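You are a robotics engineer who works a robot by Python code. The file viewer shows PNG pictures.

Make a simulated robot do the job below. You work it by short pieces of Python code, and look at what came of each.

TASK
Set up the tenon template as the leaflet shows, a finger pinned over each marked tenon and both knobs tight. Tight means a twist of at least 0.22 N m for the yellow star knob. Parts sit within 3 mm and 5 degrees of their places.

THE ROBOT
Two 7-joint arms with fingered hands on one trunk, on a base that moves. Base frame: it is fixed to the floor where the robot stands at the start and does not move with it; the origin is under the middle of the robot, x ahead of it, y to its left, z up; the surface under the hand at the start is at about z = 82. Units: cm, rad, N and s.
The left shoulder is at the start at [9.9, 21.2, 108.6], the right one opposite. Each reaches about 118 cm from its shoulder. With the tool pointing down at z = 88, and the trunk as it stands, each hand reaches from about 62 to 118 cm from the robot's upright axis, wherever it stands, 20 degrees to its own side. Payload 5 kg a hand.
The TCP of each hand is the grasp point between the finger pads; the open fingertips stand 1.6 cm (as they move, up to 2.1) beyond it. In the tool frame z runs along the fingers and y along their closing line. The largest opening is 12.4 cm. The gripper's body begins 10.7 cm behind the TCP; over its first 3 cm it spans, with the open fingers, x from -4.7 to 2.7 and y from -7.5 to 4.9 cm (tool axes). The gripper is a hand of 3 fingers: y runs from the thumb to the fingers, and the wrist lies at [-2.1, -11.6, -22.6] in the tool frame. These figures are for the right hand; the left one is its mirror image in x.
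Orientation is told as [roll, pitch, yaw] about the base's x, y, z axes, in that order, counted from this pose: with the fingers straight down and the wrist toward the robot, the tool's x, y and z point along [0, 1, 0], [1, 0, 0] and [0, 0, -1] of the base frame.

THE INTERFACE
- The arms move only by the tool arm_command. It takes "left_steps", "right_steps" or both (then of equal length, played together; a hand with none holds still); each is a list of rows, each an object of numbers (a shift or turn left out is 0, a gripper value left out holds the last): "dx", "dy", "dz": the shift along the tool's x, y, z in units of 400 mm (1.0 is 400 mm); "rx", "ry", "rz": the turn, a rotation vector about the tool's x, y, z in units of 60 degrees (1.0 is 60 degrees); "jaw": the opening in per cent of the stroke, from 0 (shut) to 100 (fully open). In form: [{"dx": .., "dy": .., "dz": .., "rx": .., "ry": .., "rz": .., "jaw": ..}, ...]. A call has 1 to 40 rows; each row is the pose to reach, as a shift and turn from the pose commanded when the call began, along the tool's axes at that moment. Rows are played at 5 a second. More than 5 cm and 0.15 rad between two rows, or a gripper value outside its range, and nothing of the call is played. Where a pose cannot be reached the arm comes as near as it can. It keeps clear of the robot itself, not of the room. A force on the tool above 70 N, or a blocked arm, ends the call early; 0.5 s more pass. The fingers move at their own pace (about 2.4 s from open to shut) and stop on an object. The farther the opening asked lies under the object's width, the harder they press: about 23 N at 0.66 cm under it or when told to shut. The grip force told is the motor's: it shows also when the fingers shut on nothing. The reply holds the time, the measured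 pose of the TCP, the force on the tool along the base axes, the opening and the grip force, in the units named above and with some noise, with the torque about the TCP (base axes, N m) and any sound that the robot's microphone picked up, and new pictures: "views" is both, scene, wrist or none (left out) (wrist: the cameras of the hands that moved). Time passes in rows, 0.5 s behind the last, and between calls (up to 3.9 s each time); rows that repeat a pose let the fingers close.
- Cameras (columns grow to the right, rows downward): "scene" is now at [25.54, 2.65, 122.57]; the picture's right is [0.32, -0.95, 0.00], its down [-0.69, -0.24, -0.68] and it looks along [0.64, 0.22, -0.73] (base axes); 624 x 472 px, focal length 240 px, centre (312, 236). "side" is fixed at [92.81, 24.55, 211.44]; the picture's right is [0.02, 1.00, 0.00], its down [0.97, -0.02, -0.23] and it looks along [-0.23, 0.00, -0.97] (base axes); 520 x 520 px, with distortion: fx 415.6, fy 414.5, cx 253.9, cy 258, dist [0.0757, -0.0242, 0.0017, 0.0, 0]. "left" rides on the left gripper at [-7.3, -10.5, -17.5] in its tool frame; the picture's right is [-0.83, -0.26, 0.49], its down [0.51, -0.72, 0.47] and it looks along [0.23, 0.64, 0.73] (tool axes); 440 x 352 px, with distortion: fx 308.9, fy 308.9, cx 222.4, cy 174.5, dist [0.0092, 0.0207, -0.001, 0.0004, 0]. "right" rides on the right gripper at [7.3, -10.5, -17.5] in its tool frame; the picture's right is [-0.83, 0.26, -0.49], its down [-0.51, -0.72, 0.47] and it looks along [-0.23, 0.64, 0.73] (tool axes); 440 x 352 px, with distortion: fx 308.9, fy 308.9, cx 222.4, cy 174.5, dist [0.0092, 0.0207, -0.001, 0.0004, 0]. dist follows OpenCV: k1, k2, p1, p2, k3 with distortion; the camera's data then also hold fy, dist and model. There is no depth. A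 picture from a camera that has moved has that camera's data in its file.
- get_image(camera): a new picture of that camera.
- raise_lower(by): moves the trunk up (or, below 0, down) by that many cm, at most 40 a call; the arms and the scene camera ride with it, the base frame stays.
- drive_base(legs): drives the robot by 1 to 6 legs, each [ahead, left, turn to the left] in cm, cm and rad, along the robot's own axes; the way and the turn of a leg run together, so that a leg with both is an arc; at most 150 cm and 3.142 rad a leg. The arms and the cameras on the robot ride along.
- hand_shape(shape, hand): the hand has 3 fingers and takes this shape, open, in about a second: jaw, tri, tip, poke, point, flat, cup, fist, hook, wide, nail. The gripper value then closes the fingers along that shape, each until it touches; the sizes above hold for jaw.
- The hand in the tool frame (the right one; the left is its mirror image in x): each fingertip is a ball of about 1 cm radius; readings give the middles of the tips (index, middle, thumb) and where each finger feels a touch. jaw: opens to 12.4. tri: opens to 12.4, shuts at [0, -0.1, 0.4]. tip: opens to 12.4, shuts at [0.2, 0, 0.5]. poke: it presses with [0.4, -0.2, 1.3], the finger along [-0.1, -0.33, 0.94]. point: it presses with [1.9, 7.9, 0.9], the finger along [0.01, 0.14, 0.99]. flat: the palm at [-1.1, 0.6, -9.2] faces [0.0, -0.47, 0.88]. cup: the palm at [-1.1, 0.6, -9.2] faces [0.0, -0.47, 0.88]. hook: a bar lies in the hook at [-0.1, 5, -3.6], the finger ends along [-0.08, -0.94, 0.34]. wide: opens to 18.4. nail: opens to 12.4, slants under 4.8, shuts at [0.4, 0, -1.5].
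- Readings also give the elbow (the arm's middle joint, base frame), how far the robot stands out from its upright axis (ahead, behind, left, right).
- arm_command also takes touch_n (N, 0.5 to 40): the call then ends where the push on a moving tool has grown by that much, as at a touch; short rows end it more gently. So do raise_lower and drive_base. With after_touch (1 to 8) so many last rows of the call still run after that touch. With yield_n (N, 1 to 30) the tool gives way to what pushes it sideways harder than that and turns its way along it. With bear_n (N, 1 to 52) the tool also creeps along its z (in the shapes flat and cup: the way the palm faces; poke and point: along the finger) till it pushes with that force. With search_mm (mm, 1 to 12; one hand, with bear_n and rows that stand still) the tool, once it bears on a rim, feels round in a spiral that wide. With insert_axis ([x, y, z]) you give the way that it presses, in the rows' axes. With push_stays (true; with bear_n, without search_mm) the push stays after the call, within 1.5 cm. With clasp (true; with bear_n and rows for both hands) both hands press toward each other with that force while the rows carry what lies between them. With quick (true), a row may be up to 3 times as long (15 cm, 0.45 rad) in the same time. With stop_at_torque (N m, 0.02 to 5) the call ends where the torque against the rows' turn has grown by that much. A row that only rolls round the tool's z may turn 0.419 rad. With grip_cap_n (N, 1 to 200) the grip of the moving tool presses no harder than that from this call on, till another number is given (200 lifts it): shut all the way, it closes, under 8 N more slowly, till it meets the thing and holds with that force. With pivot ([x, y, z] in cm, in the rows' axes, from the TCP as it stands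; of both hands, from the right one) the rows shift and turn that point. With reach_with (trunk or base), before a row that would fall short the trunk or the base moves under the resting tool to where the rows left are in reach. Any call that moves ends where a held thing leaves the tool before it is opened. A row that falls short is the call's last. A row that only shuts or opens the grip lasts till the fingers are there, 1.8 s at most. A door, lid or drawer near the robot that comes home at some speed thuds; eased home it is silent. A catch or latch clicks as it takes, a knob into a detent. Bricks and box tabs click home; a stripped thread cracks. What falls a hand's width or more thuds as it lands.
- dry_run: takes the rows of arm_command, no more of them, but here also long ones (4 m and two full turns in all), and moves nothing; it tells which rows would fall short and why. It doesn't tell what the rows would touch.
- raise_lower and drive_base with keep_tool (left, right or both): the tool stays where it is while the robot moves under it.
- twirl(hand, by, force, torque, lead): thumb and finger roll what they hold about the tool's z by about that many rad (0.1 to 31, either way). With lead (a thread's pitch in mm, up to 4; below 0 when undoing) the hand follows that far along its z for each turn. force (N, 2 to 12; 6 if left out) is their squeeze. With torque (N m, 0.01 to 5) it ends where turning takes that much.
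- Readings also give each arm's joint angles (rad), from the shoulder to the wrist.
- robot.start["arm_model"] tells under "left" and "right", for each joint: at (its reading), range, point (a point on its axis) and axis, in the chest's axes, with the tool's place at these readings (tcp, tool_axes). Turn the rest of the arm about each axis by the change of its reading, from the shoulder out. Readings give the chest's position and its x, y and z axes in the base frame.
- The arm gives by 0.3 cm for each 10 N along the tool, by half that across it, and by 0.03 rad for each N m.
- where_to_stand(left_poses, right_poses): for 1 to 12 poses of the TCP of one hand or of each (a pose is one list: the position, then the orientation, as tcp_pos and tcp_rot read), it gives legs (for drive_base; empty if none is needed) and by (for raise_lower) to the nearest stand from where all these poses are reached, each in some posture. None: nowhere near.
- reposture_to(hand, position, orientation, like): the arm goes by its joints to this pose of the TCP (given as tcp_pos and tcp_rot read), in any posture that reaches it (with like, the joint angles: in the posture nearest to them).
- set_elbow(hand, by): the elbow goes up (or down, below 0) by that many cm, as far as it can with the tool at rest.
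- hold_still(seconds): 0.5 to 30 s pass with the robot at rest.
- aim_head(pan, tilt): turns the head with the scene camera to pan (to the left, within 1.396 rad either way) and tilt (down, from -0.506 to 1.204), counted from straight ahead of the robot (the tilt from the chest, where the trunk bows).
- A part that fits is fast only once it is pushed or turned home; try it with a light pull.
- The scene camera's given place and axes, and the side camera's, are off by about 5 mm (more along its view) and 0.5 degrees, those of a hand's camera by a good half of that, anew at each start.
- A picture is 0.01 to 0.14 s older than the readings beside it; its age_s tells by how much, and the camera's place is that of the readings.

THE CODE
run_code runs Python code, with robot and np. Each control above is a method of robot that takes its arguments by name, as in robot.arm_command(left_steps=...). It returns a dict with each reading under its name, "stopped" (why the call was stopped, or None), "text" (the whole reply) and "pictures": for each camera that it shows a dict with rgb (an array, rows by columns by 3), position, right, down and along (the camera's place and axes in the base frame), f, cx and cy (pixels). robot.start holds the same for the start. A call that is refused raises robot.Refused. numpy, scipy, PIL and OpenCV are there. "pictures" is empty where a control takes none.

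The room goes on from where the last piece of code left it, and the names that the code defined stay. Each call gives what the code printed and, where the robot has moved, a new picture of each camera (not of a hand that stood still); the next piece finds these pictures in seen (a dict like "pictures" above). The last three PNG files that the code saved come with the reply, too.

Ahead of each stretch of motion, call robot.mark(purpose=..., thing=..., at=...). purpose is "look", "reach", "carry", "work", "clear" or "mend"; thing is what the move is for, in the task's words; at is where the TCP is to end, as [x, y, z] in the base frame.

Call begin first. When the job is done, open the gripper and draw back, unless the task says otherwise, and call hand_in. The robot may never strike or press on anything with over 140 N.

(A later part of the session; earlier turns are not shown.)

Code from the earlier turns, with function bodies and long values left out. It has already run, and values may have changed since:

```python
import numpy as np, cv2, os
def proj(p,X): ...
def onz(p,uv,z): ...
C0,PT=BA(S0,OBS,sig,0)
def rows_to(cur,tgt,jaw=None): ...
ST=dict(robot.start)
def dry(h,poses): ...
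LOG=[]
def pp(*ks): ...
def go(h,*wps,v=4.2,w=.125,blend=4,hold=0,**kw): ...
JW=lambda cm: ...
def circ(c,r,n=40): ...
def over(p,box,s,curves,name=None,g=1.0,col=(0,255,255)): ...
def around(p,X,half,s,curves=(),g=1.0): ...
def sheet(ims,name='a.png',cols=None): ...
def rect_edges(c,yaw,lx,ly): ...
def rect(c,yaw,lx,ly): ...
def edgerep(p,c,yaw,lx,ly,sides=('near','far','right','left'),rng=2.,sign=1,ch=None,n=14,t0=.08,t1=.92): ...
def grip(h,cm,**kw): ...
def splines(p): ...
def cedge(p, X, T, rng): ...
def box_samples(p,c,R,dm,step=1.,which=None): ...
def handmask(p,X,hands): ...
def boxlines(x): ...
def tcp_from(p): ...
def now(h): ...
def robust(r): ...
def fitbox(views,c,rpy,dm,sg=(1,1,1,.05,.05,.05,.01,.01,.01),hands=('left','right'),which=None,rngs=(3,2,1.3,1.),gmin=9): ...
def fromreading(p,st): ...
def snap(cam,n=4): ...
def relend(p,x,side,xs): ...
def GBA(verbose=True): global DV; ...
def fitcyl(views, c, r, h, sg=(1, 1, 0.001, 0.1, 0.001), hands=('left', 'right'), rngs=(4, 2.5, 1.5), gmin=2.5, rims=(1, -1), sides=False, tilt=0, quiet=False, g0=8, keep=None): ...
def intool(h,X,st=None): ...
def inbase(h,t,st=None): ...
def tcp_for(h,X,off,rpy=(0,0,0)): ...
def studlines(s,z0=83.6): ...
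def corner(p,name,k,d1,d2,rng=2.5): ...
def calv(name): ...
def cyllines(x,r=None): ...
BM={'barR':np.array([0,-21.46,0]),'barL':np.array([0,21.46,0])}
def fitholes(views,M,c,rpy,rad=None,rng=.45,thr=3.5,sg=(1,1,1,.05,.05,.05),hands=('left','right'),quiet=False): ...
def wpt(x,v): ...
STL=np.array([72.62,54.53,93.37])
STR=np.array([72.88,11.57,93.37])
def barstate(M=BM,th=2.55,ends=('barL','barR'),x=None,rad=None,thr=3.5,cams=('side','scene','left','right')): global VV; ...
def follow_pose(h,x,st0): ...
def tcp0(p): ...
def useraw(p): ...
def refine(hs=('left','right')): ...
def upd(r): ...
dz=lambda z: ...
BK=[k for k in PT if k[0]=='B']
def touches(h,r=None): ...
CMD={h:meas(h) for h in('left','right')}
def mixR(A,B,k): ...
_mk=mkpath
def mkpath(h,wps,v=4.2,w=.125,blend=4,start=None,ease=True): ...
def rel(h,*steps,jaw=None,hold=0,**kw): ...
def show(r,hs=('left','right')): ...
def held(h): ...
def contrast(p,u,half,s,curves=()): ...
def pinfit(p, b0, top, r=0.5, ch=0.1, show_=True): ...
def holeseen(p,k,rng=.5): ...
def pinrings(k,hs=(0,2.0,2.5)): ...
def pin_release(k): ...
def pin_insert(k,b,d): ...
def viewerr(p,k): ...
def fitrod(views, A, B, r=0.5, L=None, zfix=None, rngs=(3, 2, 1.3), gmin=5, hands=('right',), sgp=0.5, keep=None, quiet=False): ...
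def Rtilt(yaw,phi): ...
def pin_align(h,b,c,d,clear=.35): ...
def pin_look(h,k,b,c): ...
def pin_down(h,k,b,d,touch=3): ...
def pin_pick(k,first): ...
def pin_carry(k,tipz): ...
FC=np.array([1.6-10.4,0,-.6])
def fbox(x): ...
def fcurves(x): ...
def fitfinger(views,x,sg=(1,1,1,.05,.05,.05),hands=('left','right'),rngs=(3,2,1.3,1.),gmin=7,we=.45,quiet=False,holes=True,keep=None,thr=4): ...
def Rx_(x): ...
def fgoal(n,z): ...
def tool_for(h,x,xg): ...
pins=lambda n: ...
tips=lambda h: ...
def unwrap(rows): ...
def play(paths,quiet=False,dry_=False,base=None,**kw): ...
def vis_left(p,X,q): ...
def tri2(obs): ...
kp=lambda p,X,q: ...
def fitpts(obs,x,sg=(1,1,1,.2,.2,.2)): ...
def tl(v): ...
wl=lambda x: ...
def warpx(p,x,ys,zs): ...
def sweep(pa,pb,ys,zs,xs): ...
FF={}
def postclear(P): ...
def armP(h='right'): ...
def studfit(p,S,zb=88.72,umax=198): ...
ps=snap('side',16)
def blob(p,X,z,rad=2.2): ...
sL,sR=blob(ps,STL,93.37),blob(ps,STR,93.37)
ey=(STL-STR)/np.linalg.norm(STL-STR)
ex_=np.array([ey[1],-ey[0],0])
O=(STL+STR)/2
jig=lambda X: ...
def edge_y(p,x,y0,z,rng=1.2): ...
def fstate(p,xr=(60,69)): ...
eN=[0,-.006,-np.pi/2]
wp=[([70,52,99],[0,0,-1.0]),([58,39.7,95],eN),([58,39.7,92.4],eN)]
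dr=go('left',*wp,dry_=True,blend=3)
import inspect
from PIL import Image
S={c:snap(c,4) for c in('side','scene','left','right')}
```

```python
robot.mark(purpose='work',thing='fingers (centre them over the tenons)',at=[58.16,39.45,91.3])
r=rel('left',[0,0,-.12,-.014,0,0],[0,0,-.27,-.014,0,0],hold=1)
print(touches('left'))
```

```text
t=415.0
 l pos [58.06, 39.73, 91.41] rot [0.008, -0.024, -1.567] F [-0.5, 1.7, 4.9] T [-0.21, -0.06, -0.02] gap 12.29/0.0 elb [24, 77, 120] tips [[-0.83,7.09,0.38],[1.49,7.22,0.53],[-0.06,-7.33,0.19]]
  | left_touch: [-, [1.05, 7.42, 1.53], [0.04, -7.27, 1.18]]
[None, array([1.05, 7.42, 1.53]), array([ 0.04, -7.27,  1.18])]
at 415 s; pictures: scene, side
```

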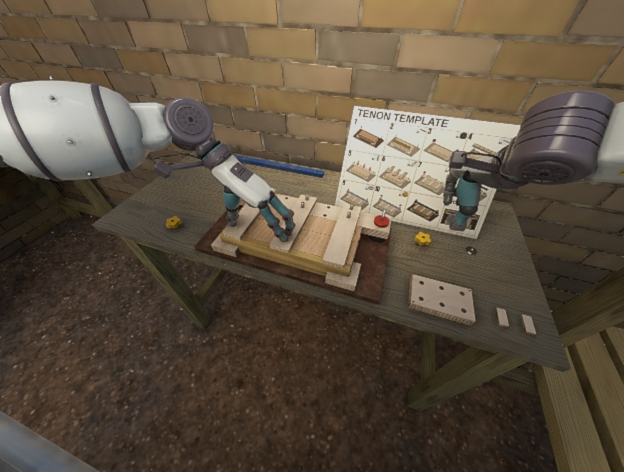

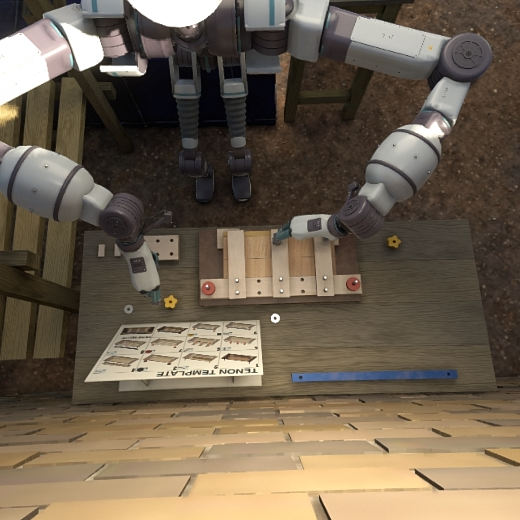

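```python
print(fstate(snap('side',10),(62,69)))
r=rel('left',[0,-.12,-.04],[0,-.24,-.04],[0,-.34,-.04],hold=1)
print(touches('left'))
print(fstate(snap('side',10),(62,69)))
```

```text
{0: (0.1, 0.009), 2: (0.25, -0.011), 4: (0.24, -0.004)}
t=416.1
 l pos [58.15, 39.56, 91.33] rot [0.009, -0.026, -1.567] F [-1.0, 1.4, 4.9] T [-0.17, 0.0, 0.05] gap 11.54/0.2 elb [24, 77, 120] tips [[-0.83,7.09,0.38],[1.4,7.1,0.48],[-0.07,-7.2,0.17]]
  | left_touch: [-, [0.97, 7.34, 1.65], [0.01, -7.31, 1.21]]
[None, array([0.97, 7.34, 1.65]), array([ 0.01, -7.31,  1.21])]
{0: (0.1, 0.009), 2: (0.25, -0.011), 4: (0.23, -0.003)}
at 422 s; pictures: scene, left, side
```

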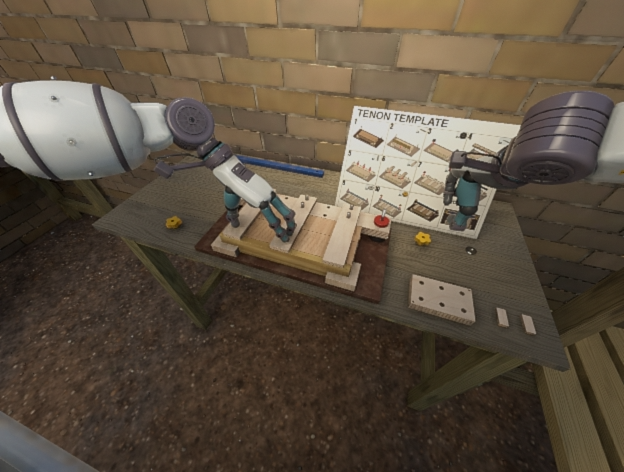

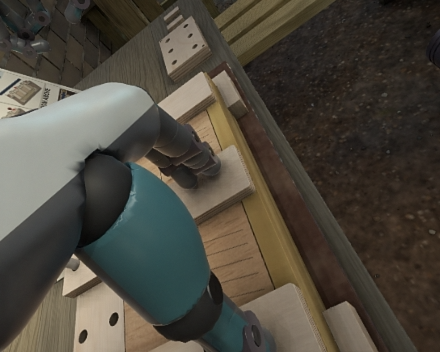

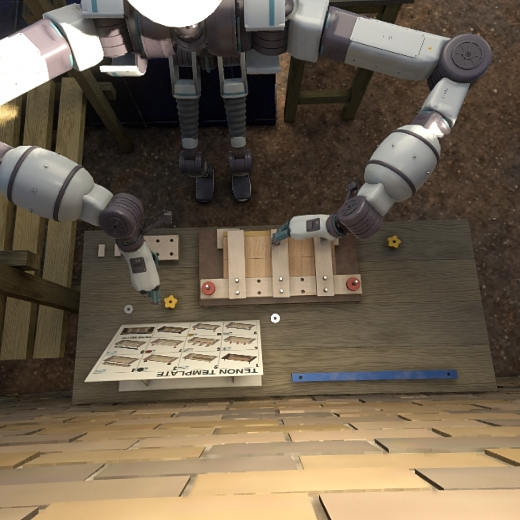

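```python
print(CMD['left'][0])
r=rel('left',[0,-.15,0],[0,-.3,0],hold=1)
print(touches('left'))
print(fstate(snap('side',10),(62,69)))
```

```text
[58.14 39.48 91.28]
t=424.9
 l pos [58.2, 39.21, 91.31] rot [0.011, -0.023, -1.566] F [0.2, 1.7, 5.7] T [-0.16, -0.1, 0.01] gap 11.17/0.1 elb [24, 77, 120] tips [[-0.83,7.09,0.38],[1.5,6.97,0.53],[-0.08,-6.79,0.23]]
  | left_touch: [-, [1.08, 7.31, 1.7], [-0.54, -7.63, 1.22]]
[None, array([1.08, 7.31, 1.7 ]), array([-0.54, -7.63,  1.22])]
{0: (0.1, 0.008), 2: (0.23, -0.014), 4: (0.23, -0.003)}
at 431 s; pictures: scene, left, side
```

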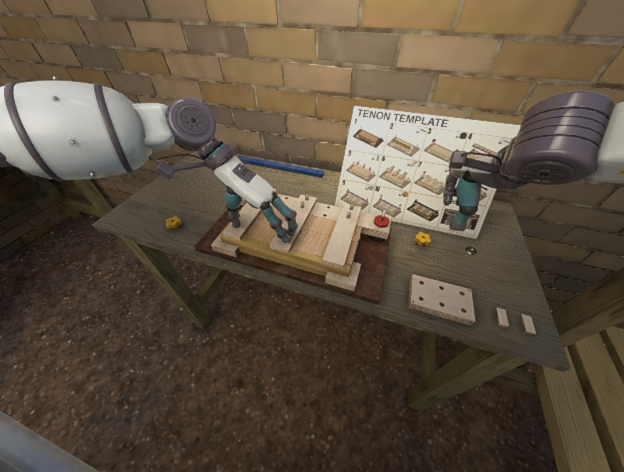

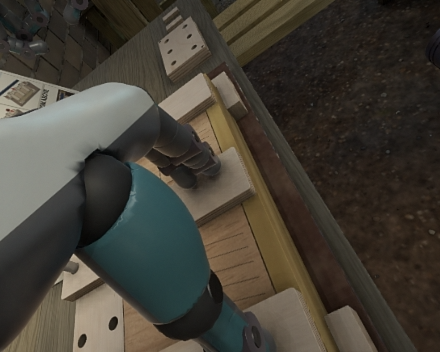

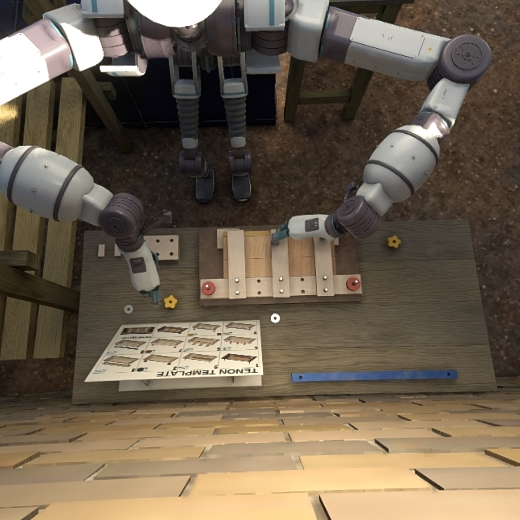

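```python
print({k:np.round(v,2).tolist() for k,v in PT.items()})
print([np.round(wpt(jig,[-7,(n-2)*6.5,0]),2) for n in(0,2,4)] if isinstance(jig,np.ndarray) else jig, FF, FC)
robot.mark(purpose='work',thing='fingers (centre them over the tenons)',at=[59.8,44.4,90.4])
Y=(0,0,-np.pi/2)
p=mkpath('left',[((58.4,39.6,92.5),(0,-.015,-np.pi/2),12.4),((59.8,44.9,92.4),(0,-.02,-np.pi/2),12.4),((59.8,44.9,90.45),(0,-.02,-np.pi/2),12.4)],v=1.3,blend=1)
print(len(p),[np.round(q[0],2).tolist() for q in p],[q[2] for q in p])
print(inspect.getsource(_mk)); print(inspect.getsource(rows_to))
```

```text
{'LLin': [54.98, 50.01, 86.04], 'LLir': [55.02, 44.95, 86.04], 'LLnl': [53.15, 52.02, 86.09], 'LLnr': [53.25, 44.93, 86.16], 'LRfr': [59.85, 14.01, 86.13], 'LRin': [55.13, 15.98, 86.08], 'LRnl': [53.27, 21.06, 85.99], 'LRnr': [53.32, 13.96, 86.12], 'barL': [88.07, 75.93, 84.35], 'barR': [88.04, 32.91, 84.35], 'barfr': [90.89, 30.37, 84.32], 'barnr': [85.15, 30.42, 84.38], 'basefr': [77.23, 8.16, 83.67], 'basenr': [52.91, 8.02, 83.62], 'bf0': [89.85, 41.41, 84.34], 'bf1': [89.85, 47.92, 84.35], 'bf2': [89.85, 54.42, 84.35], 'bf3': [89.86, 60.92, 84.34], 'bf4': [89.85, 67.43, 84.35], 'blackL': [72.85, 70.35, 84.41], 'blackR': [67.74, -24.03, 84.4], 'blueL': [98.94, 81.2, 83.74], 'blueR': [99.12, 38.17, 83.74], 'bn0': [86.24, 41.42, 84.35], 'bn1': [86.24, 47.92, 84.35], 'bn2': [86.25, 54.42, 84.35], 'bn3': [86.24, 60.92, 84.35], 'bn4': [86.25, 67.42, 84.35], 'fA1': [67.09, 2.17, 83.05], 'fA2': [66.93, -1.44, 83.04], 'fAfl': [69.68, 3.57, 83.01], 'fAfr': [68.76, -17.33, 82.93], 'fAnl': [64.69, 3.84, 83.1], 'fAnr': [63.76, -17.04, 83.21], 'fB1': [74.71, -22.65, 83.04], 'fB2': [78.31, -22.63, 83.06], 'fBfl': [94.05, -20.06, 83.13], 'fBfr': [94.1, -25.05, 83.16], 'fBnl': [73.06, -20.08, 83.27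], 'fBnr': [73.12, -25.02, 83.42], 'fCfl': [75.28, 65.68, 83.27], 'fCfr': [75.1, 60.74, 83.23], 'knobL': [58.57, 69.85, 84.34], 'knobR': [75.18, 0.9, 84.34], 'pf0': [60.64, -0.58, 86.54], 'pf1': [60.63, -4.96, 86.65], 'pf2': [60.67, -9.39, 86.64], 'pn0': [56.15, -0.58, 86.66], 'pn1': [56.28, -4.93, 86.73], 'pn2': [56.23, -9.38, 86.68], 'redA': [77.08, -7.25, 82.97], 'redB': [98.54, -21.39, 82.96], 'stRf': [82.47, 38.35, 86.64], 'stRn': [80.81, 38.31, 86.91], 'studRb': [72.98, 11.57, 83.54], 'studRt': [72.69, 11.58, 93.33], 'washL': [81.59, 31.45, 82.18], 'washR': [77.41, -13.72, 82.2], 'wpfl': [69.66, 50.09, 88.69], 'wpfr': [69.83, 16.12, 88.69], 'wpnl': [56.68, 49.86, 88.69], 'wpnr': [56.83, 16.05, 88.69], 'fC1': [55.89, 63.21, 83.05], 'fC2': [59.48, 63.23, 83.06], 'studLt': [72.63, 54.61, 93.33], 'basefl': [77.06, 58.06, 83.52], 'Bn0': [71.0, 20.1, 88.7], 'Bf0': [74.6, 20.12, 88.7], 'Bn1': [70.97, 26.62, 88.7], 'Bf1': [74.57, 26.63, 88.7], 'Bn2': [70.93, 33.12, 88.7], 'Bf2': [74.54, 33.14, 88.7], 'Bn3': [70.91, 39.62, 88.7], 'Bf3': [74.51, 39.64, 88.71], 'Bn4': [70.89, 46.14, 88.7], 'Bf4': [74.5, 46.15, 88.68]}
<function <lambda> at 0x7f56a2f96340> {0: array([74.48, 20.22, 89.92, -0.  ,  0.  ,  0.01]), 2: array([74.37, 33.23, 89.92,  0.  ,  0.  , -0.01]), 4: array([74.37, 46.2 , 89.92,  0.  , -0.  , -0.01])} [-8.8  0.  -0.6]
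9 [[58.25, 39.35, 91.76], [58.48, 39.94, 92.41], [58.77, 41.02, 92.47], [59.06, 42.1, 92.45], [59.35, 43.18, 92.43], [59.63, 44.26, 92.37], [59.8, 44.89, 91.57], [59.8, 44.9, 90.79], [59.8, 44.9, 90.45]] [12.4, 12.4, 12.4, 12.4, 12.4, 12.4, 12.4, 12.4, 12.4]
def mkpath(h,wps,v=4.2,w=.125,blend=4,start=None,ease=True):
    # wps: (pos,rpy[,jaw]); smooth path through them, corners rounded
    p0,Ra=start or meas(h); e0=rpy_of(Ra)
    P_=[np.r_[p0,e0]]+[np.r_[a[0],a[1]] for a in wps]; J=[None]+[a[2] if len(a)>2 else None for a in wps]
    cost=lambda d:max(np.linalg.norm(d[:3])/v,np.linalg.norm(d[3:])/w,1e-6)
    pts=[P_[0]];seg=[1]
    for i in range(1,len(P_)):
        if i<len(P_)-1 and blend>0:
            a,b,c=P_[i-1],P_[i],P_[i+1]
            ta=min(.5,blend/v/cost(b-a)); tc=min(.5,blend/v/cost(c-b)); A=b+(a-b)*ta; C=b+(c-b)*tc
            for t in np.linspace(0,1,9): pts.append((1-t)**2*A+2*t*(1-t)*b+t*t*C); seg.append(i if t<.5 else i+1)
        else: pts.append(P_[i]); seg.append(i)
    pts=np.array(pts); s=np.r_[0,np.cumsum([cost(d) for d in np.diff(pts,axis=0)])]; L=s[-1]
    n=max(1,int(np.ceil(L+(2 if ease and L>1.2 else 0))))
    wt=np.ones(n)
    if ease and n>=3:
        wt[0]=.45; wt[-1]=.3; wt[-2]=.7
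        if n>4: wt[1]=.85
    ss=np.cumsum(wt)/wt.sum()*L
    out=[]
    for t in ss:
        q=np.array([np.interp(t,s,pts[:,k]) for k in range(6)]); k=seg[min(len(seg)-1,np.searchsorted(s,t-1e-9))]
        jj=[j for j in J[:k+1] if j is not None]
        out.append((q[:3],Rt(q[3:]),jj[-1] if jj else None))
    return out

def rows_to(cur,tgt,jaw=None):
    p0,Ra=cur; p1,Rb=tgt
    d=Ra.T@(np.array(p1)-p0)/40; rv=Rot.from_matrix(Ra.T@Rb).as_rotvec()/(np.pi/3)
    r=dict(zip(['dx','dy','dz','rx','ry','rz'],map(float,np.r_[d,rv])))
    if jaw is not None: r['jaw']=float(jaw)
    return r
at 431 s; pictures: none, as the robot has not moved
```

```python
robot.mark(purpose='work',thing='fingers (centre them over the tenons)',at=[59.3,44.6,90.45])
E=(0,-.024,-np.pi/2)
r=go('left',((58.2,39.3,92.5),E,12.4),((59.3,44.95,92.4),E,12.4),((59.3,44.95,90.45),E,12.4),v=1.2,blend=.7,hold=1)
print(touches('left'), [np.round(inbase('left',t),2) for t in ST['left_fingertips']])
print(fstate(snap('side',10),(63,69)))
```

```text
t=434.0
 l pos [59.4, 45.16, 91.33] rot [-0.002, -0.004, -1.567] F [-0.5, 7.1, 20.6] T [0.28, 0.15, -0.03] gap 1.59/0.0 elb [23, 77, 120] tips [[-0.82,0.91,0.33],[1.67,1.18,0.2],[-0.04,-0.78,0.01]]
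  | left_touch: [[-0.94, 0.49, 0.76], [1.0, 0.65, 1.32], [-0.45, -0.82, 1.11]]
[array([-0.94,  0.49,  0.76]), array([1.  , 0.65, 1.32]), array([-0.45, -0.82,  1.11])] [array([58.59, 44.24, 91.  ]), array([61.08, 43.98, 91.13]), array([59.36, 45.94, 91.31])]
{0: (0.11, 0.003), 2: (0.22, -0.011), 4: (0.13, 0.004)}
at 434 s; pictures: scene, left, side
```

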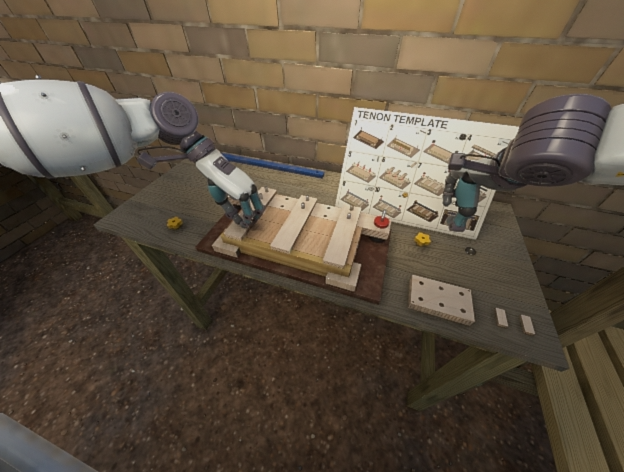

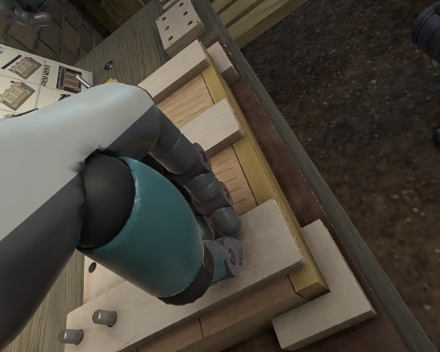

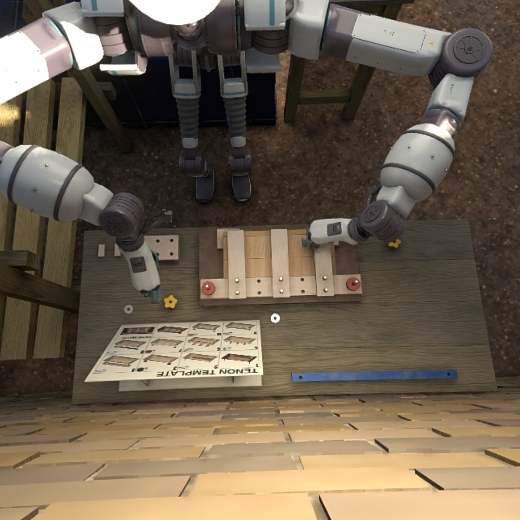

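```python
robot.mark(purpose='mend',thing='fingers (centre them over the tenons)',at=[59.3,44.95,90.45])
r=rel('left',[0,0,.7],[0,0,1.5],[0,0,2.2],quiet=True)
r=grip('left',12.4,n=2)
print(touches('left'), [np.round(inbase('left',t),2) for t in ST['left_fingertips']], CMD['left'][0])
print(fstate(snap('side',10),(63,69)))
```

```text
t=437.6
 l pos [59.3, 44.97, 92.56] rot [-0.002, -0.018, -1.567] F [0.2, 0.3, 0.2] T [0.01, -0.01, 0.01] gap 12.39/0.0 elb [22, 77, 120] tips [[-0.91,7.07,0.4],[1.57,7.22,0.5],[0.06,-7.17,0.3]]
  | left_mean force: [0.04, 0.07, 0.06]
[None, None, None] [array([58.42, 37.89, 92.29]), array([60.9 , 37.75, 92.19]), array([59.34, 52.14, 92.13])] [59.29 44.95 92.64]
{0: (0.11, 0.003), 2: (0.23, -0.011), 4: (0.02, 0.009)}
at 438 s; pictures: scene, left, side
```

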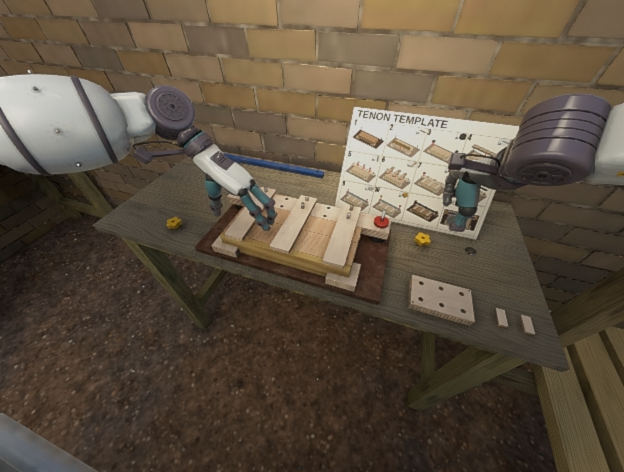

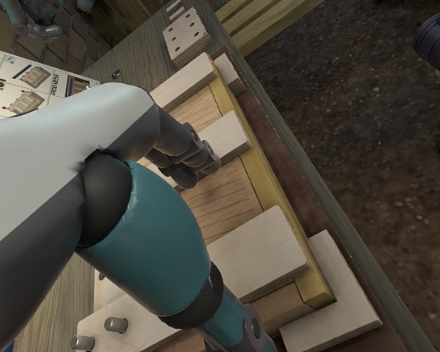

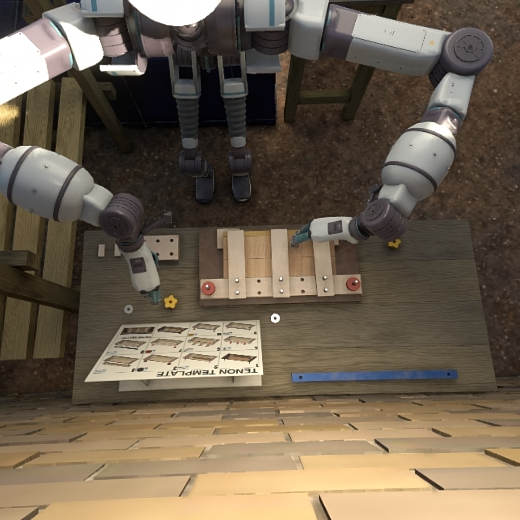

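```python
robot.mark(purpose='work',thing='finger F2 (centre it over its tenon)',at=[59.3,44.1,90.55])
r=rel('left',[0,0,-.7],[0,-.05,-1.4],[0,-.2,-2.0],[0,-.45,-2.1],[0,-.65,-2.1],touch_n=2.5)
print(touches('left'), [np.round(inbase('left',t),2) for t in ST['left_fingertips']], CMD['left'][0])
print(fstate(snap('side',10),(63,69)))
```

```text
t=439.3
 l pos [59.28, 44.3, 90.54] rot [-0.004, -0.018, -1.568] F [-0.3, 0.0, -0.1] T [0.0, 0.0, 0.0] gap 12.39/0.1 elb [23, 77, 119] tips [[-0.91,7.07,0.4],[1.57,7.22,0.5],[0.06,-7.17,0.3]]
[None, None, None] [array([58.39, 37.22, 90.27]), array([60.87, 37.07, 90.17]), array([59.32, 51.46, 90.11])] [59.29 44.3  90.54]
{0: (0.11, 0.003), 2: (0.23, -0.013), 4: (0.02, 0.009)}
at 439 s; pictures: scene, left, side
```

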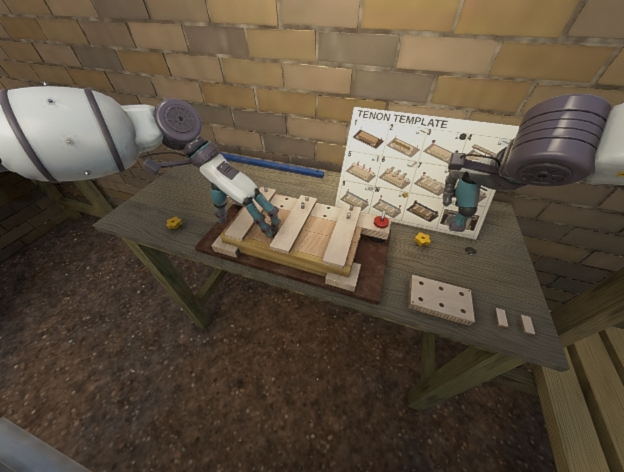

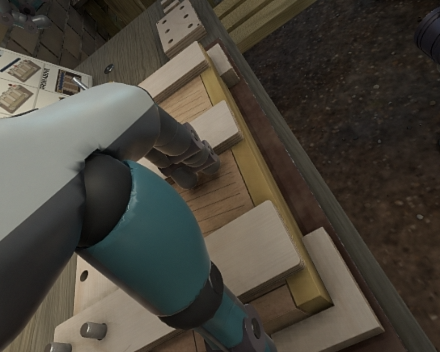

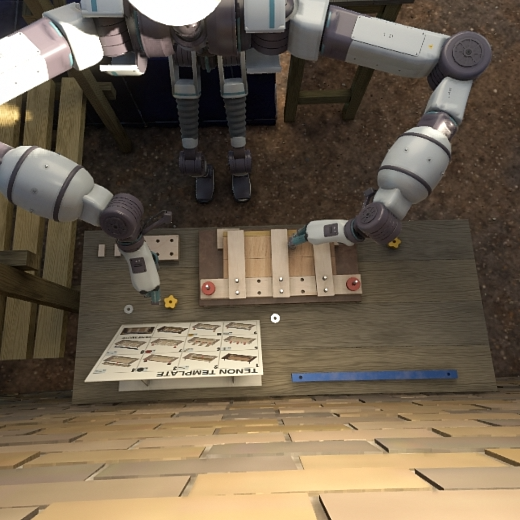

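```python
off=.23
for i in range(4):
    st=float(np.clip((off-.03)*1.7,.1,.36))
    r=rel('left',[0,-st*.6,0],[0,-st,0],quiet=True)
    f=fstate(snap('side',10),(63,69)); off=f[2][0]
    print(st,ST['left_tcp_pos'],ST['left_contact_force'],touches('left'),f)
    if off<=.11: break
```

```text
0.34 [59.246, 44.099, 90.369] [0.1, -0.3, -0.7] [None, None, None] {0: (0.11, 0.003), 2: (0.23, -0.011), 4: (0.02, 0.009)}
0.34 [59.295, 43.592, 90.527] [-0.3, 0.7, 0.2] [None, array([1.62, 8.17, 0.73]), None] {0: (0.11, 0.003), 2: (0.19, -0.015), 4: (0.02, 0.008)}
0.272 [59.407, 43.292, 90.47] [-0.8, 0.2, -0.3] [None, None, None] {0: (0.11, 0.003), 2: (-0.02, 0.026), 4: (0.02, 0.009)}
at 441 s; pictures: scene, left, side
```

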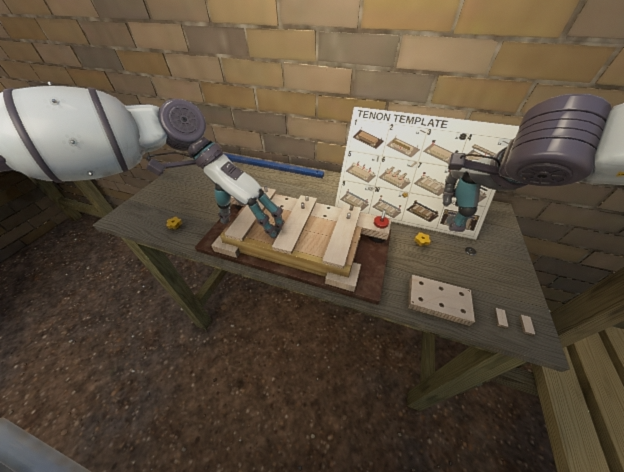

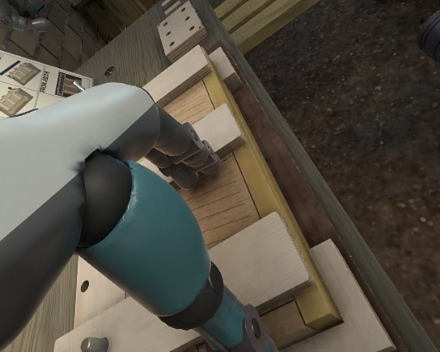

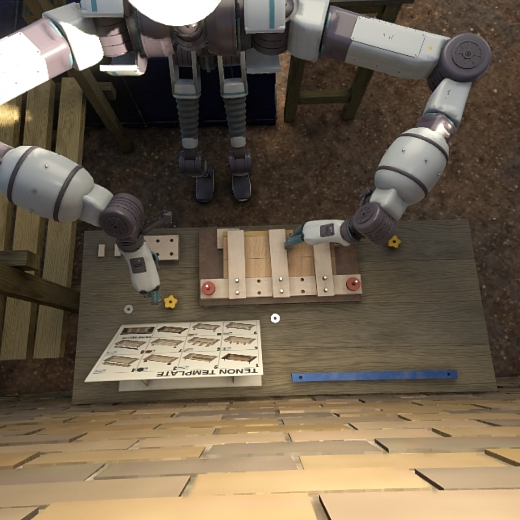

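```python
import collections
D=collections.defaultdict(list)
for l in LOG:
    for h in('left','right'):
        if l.get(h+'_shape')=='jaw' and h+'_fingertips' in l:
            t=np.array(l[h+'_fingertips']); D[(round(l[h+'_finger_gap']*2)/2,l[h+'_grip_force']>5)].append(t[:,1:].ravel())
for k in sorted(D): print(k,len(D[k]),np.round(np.median(D[k],0),2))
Z=(0,0,0)
wp=[((59.4,43.8,95.5),(0,-.01,-np.pi/2)),((66,48,98.5),(0,0,-1.2)),((82,56.5,97.5),(0,0,-.3)),((93.6,59.5,93),Z),((94.0,59.5,87.5),Z)]
print(go('left',*wp,dry_=True))
print(dry('left',[[94.5,59.5,84,0,0,0],[85,50,97,0,0,0],[72.75,32.9,97,0,0,0],[72.75,32.9,93,0,0,0]])['text'][:400])
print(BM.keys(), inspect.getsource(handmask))
p=snap('side',6); q=snap('scene',6)
wall=[np.array([[104.2,y,z] for y in(35,85)]) for z in(81.85,)]
sheet([around(p,[101,59.7,82],(95,25),8,wall,1.3),around(q,[101,59.7,82],(75,35),8,wall,1.3)],'a.png',1)
```

```text
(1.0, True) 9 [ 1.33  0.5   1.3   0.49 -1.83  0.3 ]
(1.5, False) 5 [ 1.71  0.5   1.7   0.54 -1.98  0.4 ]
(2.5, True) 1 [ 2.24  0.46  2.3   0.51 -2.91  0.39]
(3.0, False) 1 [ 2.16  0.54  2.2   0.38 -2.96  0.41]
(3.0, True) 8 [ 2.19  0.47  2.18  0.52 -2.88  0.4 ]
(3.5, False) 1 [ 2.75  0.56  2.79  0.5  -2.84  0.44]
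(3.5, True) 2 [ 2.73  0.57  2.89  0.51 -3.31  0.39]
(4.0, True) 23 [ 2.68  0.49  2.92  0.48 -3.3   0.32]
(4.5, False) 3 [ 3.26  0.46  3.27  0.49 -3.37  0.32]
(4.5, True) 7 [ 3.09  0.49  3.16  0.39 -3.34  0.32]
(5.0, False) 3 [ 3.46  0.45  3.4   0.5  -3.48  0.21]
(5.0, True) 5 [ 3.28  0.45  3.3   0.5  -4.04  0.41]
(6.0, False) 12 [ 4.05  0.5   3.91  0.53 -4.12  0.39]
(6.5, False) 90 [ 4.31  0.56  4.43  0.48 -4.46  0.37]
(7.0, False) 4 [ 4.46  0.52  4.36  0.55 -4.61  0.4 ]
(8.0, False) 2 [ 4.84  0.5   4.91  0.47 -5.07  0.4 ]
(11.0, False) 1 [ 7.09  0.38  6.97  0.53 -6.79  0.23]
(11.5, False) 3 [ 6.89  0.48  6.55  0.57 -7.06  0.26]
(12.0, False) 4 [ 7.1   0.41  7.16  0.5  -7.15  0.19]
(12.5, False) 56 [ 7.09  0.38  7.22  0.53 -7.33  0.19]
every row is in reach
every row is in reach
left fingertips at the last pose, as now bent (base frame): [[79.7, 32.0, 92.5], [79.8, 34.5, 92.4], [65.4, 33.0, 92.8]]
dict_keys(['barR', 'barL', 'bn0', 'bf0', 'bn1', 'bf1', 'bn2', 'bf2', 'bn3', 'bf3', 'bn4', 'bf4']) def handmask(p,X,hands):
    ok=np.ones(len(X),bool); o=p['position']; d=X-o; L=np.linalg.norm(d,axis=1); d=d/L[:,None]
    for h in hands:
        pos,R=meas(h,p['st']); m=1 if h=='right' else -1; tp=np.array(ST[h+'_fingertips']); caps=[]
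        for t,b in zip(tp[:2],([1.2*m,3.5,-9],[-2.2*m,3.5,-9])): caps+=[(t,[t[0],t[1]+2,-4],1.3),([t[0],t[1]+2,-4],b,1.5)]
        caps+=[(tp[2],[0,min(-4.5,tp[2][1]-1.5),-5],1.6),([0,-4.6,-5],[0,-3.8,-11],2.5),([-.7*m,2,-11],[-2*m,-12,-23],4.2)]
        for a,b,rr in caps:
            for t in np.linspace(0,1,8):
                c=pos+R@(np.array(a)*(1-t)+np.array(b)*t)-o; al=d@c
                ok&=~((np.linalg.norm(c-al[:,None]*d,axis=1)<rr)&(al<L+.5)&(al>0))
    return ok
at 441 s; pictures: scene, side, a.png
```

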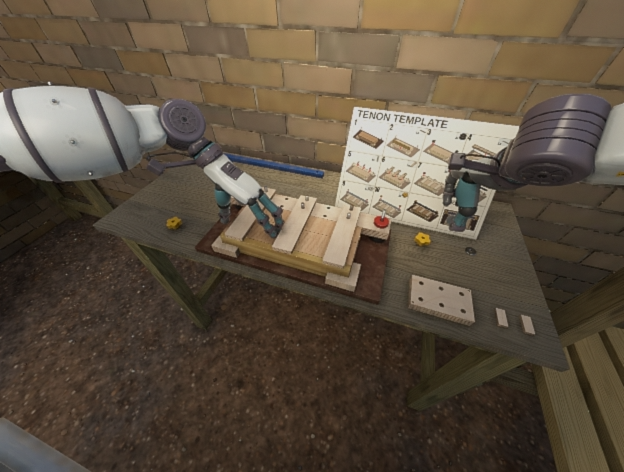

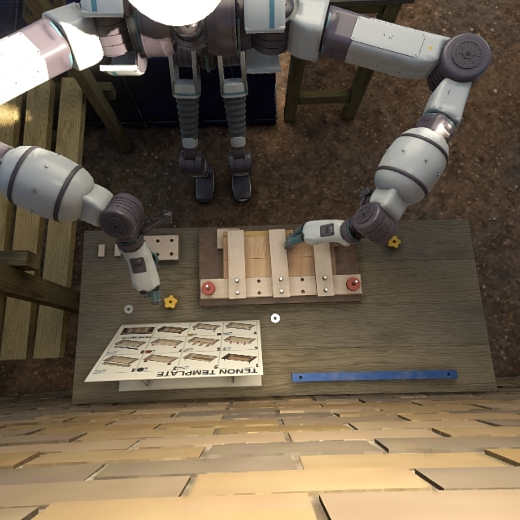

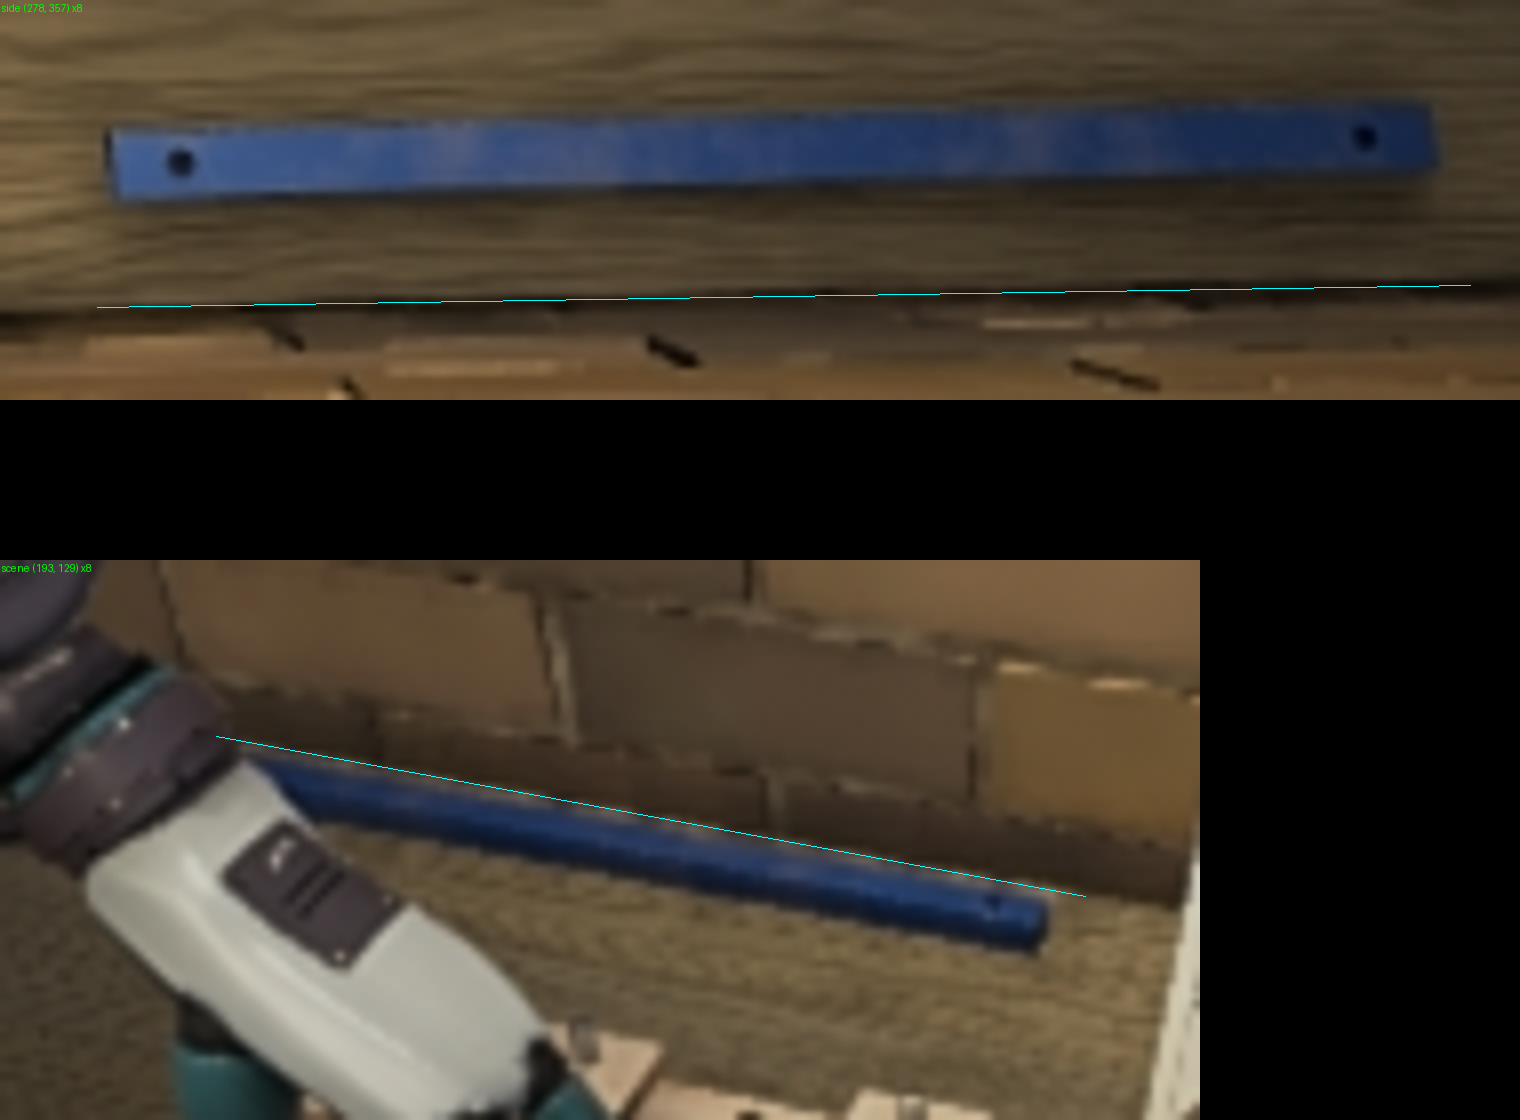

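```python
robot.mark(purpose='reach',thing='blue bar',at=[94.4,59.5,84.0])
r=go('left',*wp,blend=3)
L=snap('left',5); p=snap('side',6)
BL=np.array([[-1.15,-24,0],[1.15,-24,0],[1.15,24,0],[-1.15,24,0],[-1.15,-24,0]])
xb=np.array([99.04,59.7,83.75,0,0,.004])
ln=[np.array([wpt(xb,a+(b-a)*t) for t in np.linspace(0,1,20)]) for a,b in zip(BL[:-1],BL[1:])]
over(L,(0,0,440,352),3,ln+wall+tips('left'),'a.png',1.4)
around(p,[97,59.7,82],(95,45),8,ln,1.3).save('b.png')
```

```text
t=445.4
 l pos [94.0, 59.24, 87.37] rot [0.002, 0.004, -0.004] F [0.2, 0.7, -0.8] T [-0.01, 0.0, 0.04] gap 12.39/0.1 elb [40, 67, 121] tips [[-0.91,7.07,0.4],[1.57,7.22,0.5],[0.06,-7.17,0.3]]
at 445 s; pictures: scene, left, side, a.png, b.png
```

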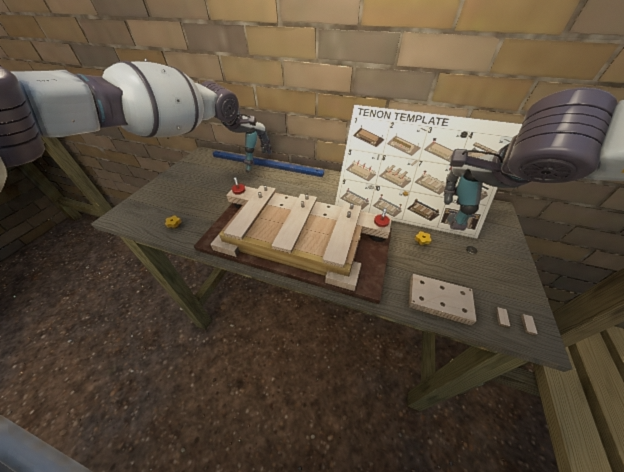

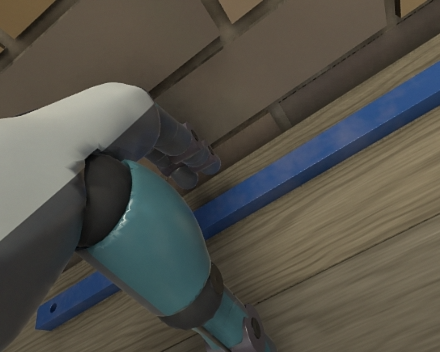

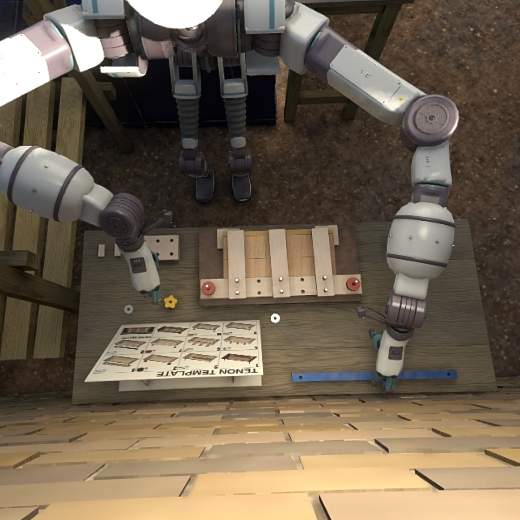

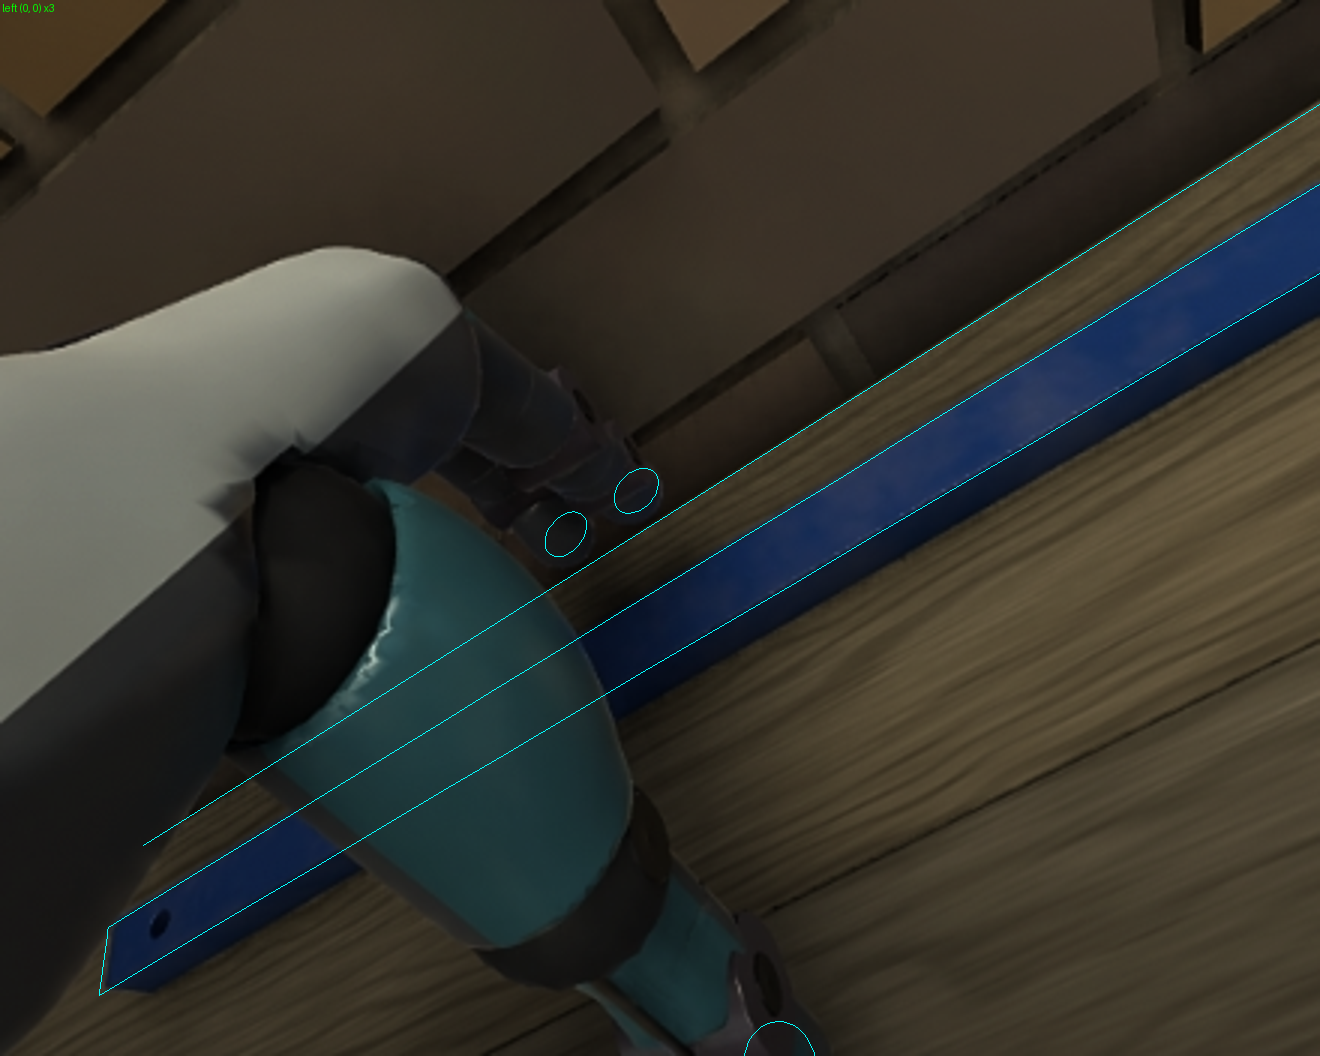

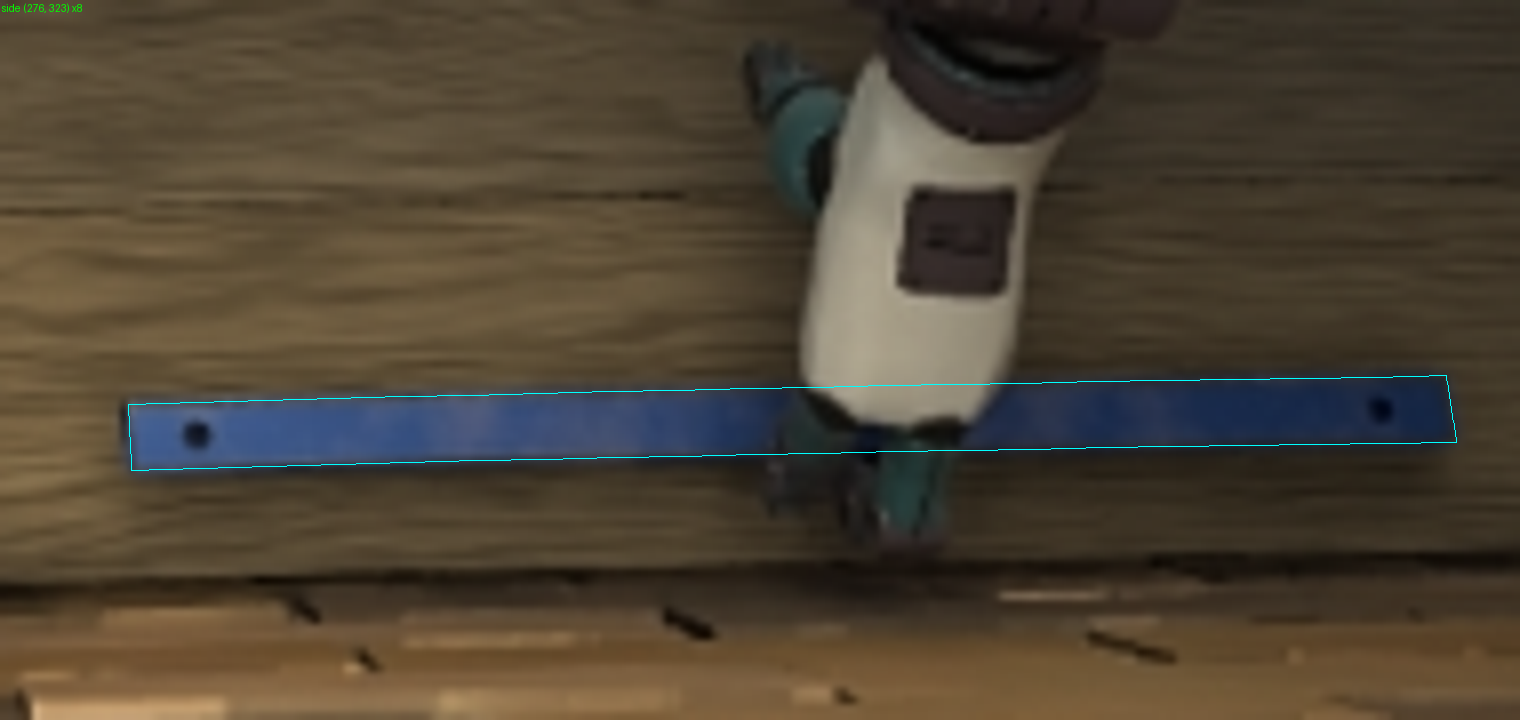

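```python
robot.mark(purpose='reach',thing='blue bar',at=[94.55,59.5,83.95])
r=go('left',((94.55,59.55,86.2),Z),((94.55,59.55,83.95),Z),v=1.0,blend=.6,touch_n=4)
print(touches('left'))
if not r['stopped']:
    r=grip('left',3.6,n=2); print(touches('left'))
L=snap('left',4); p=snap('side',4)
sheet([over(L,(0,0,440,352),2,tips('left'),None,1.4),around(p,[97,59.7,82],(95,45),4.6,ln,1.3)],'a.png')
```

```text
t=447.3
 l pos [94.58, 59.65, 83.94] rot [0.002, 0.004, -0.003] F [0.1, 0.4, 0.4] T [0.0, 0.02, 0.01] gap 12.39/0.1 elb [41, 66, 120] tips [[-0.91,7.07,0.4],[1.57,7.22,0.5],[0.06,-7.17,0.3]]
[None, None, None]
t=453.0
 l pos [94.62, 59.62, 83.93] rot [0.002, 0.004, -0.004] F [1.0, -0.8, 0.0] T [-0.03, 0.01, -0.04] gap 6.52/0.1 elb [41, 66, 120] tips [[-0.73,5.09,0.58],[1.58,5.01,0.58],[-0.12,-3.06,0.29]]
  | left_mean force: [0.4, -0.02, -0.04] | left_touch: [-, [1.54, 4.22, 0.42], -]
[None, array([1.54, 4.22, 0.42]), None]
at 454 s; pictures: scene, left, side, a.png
```

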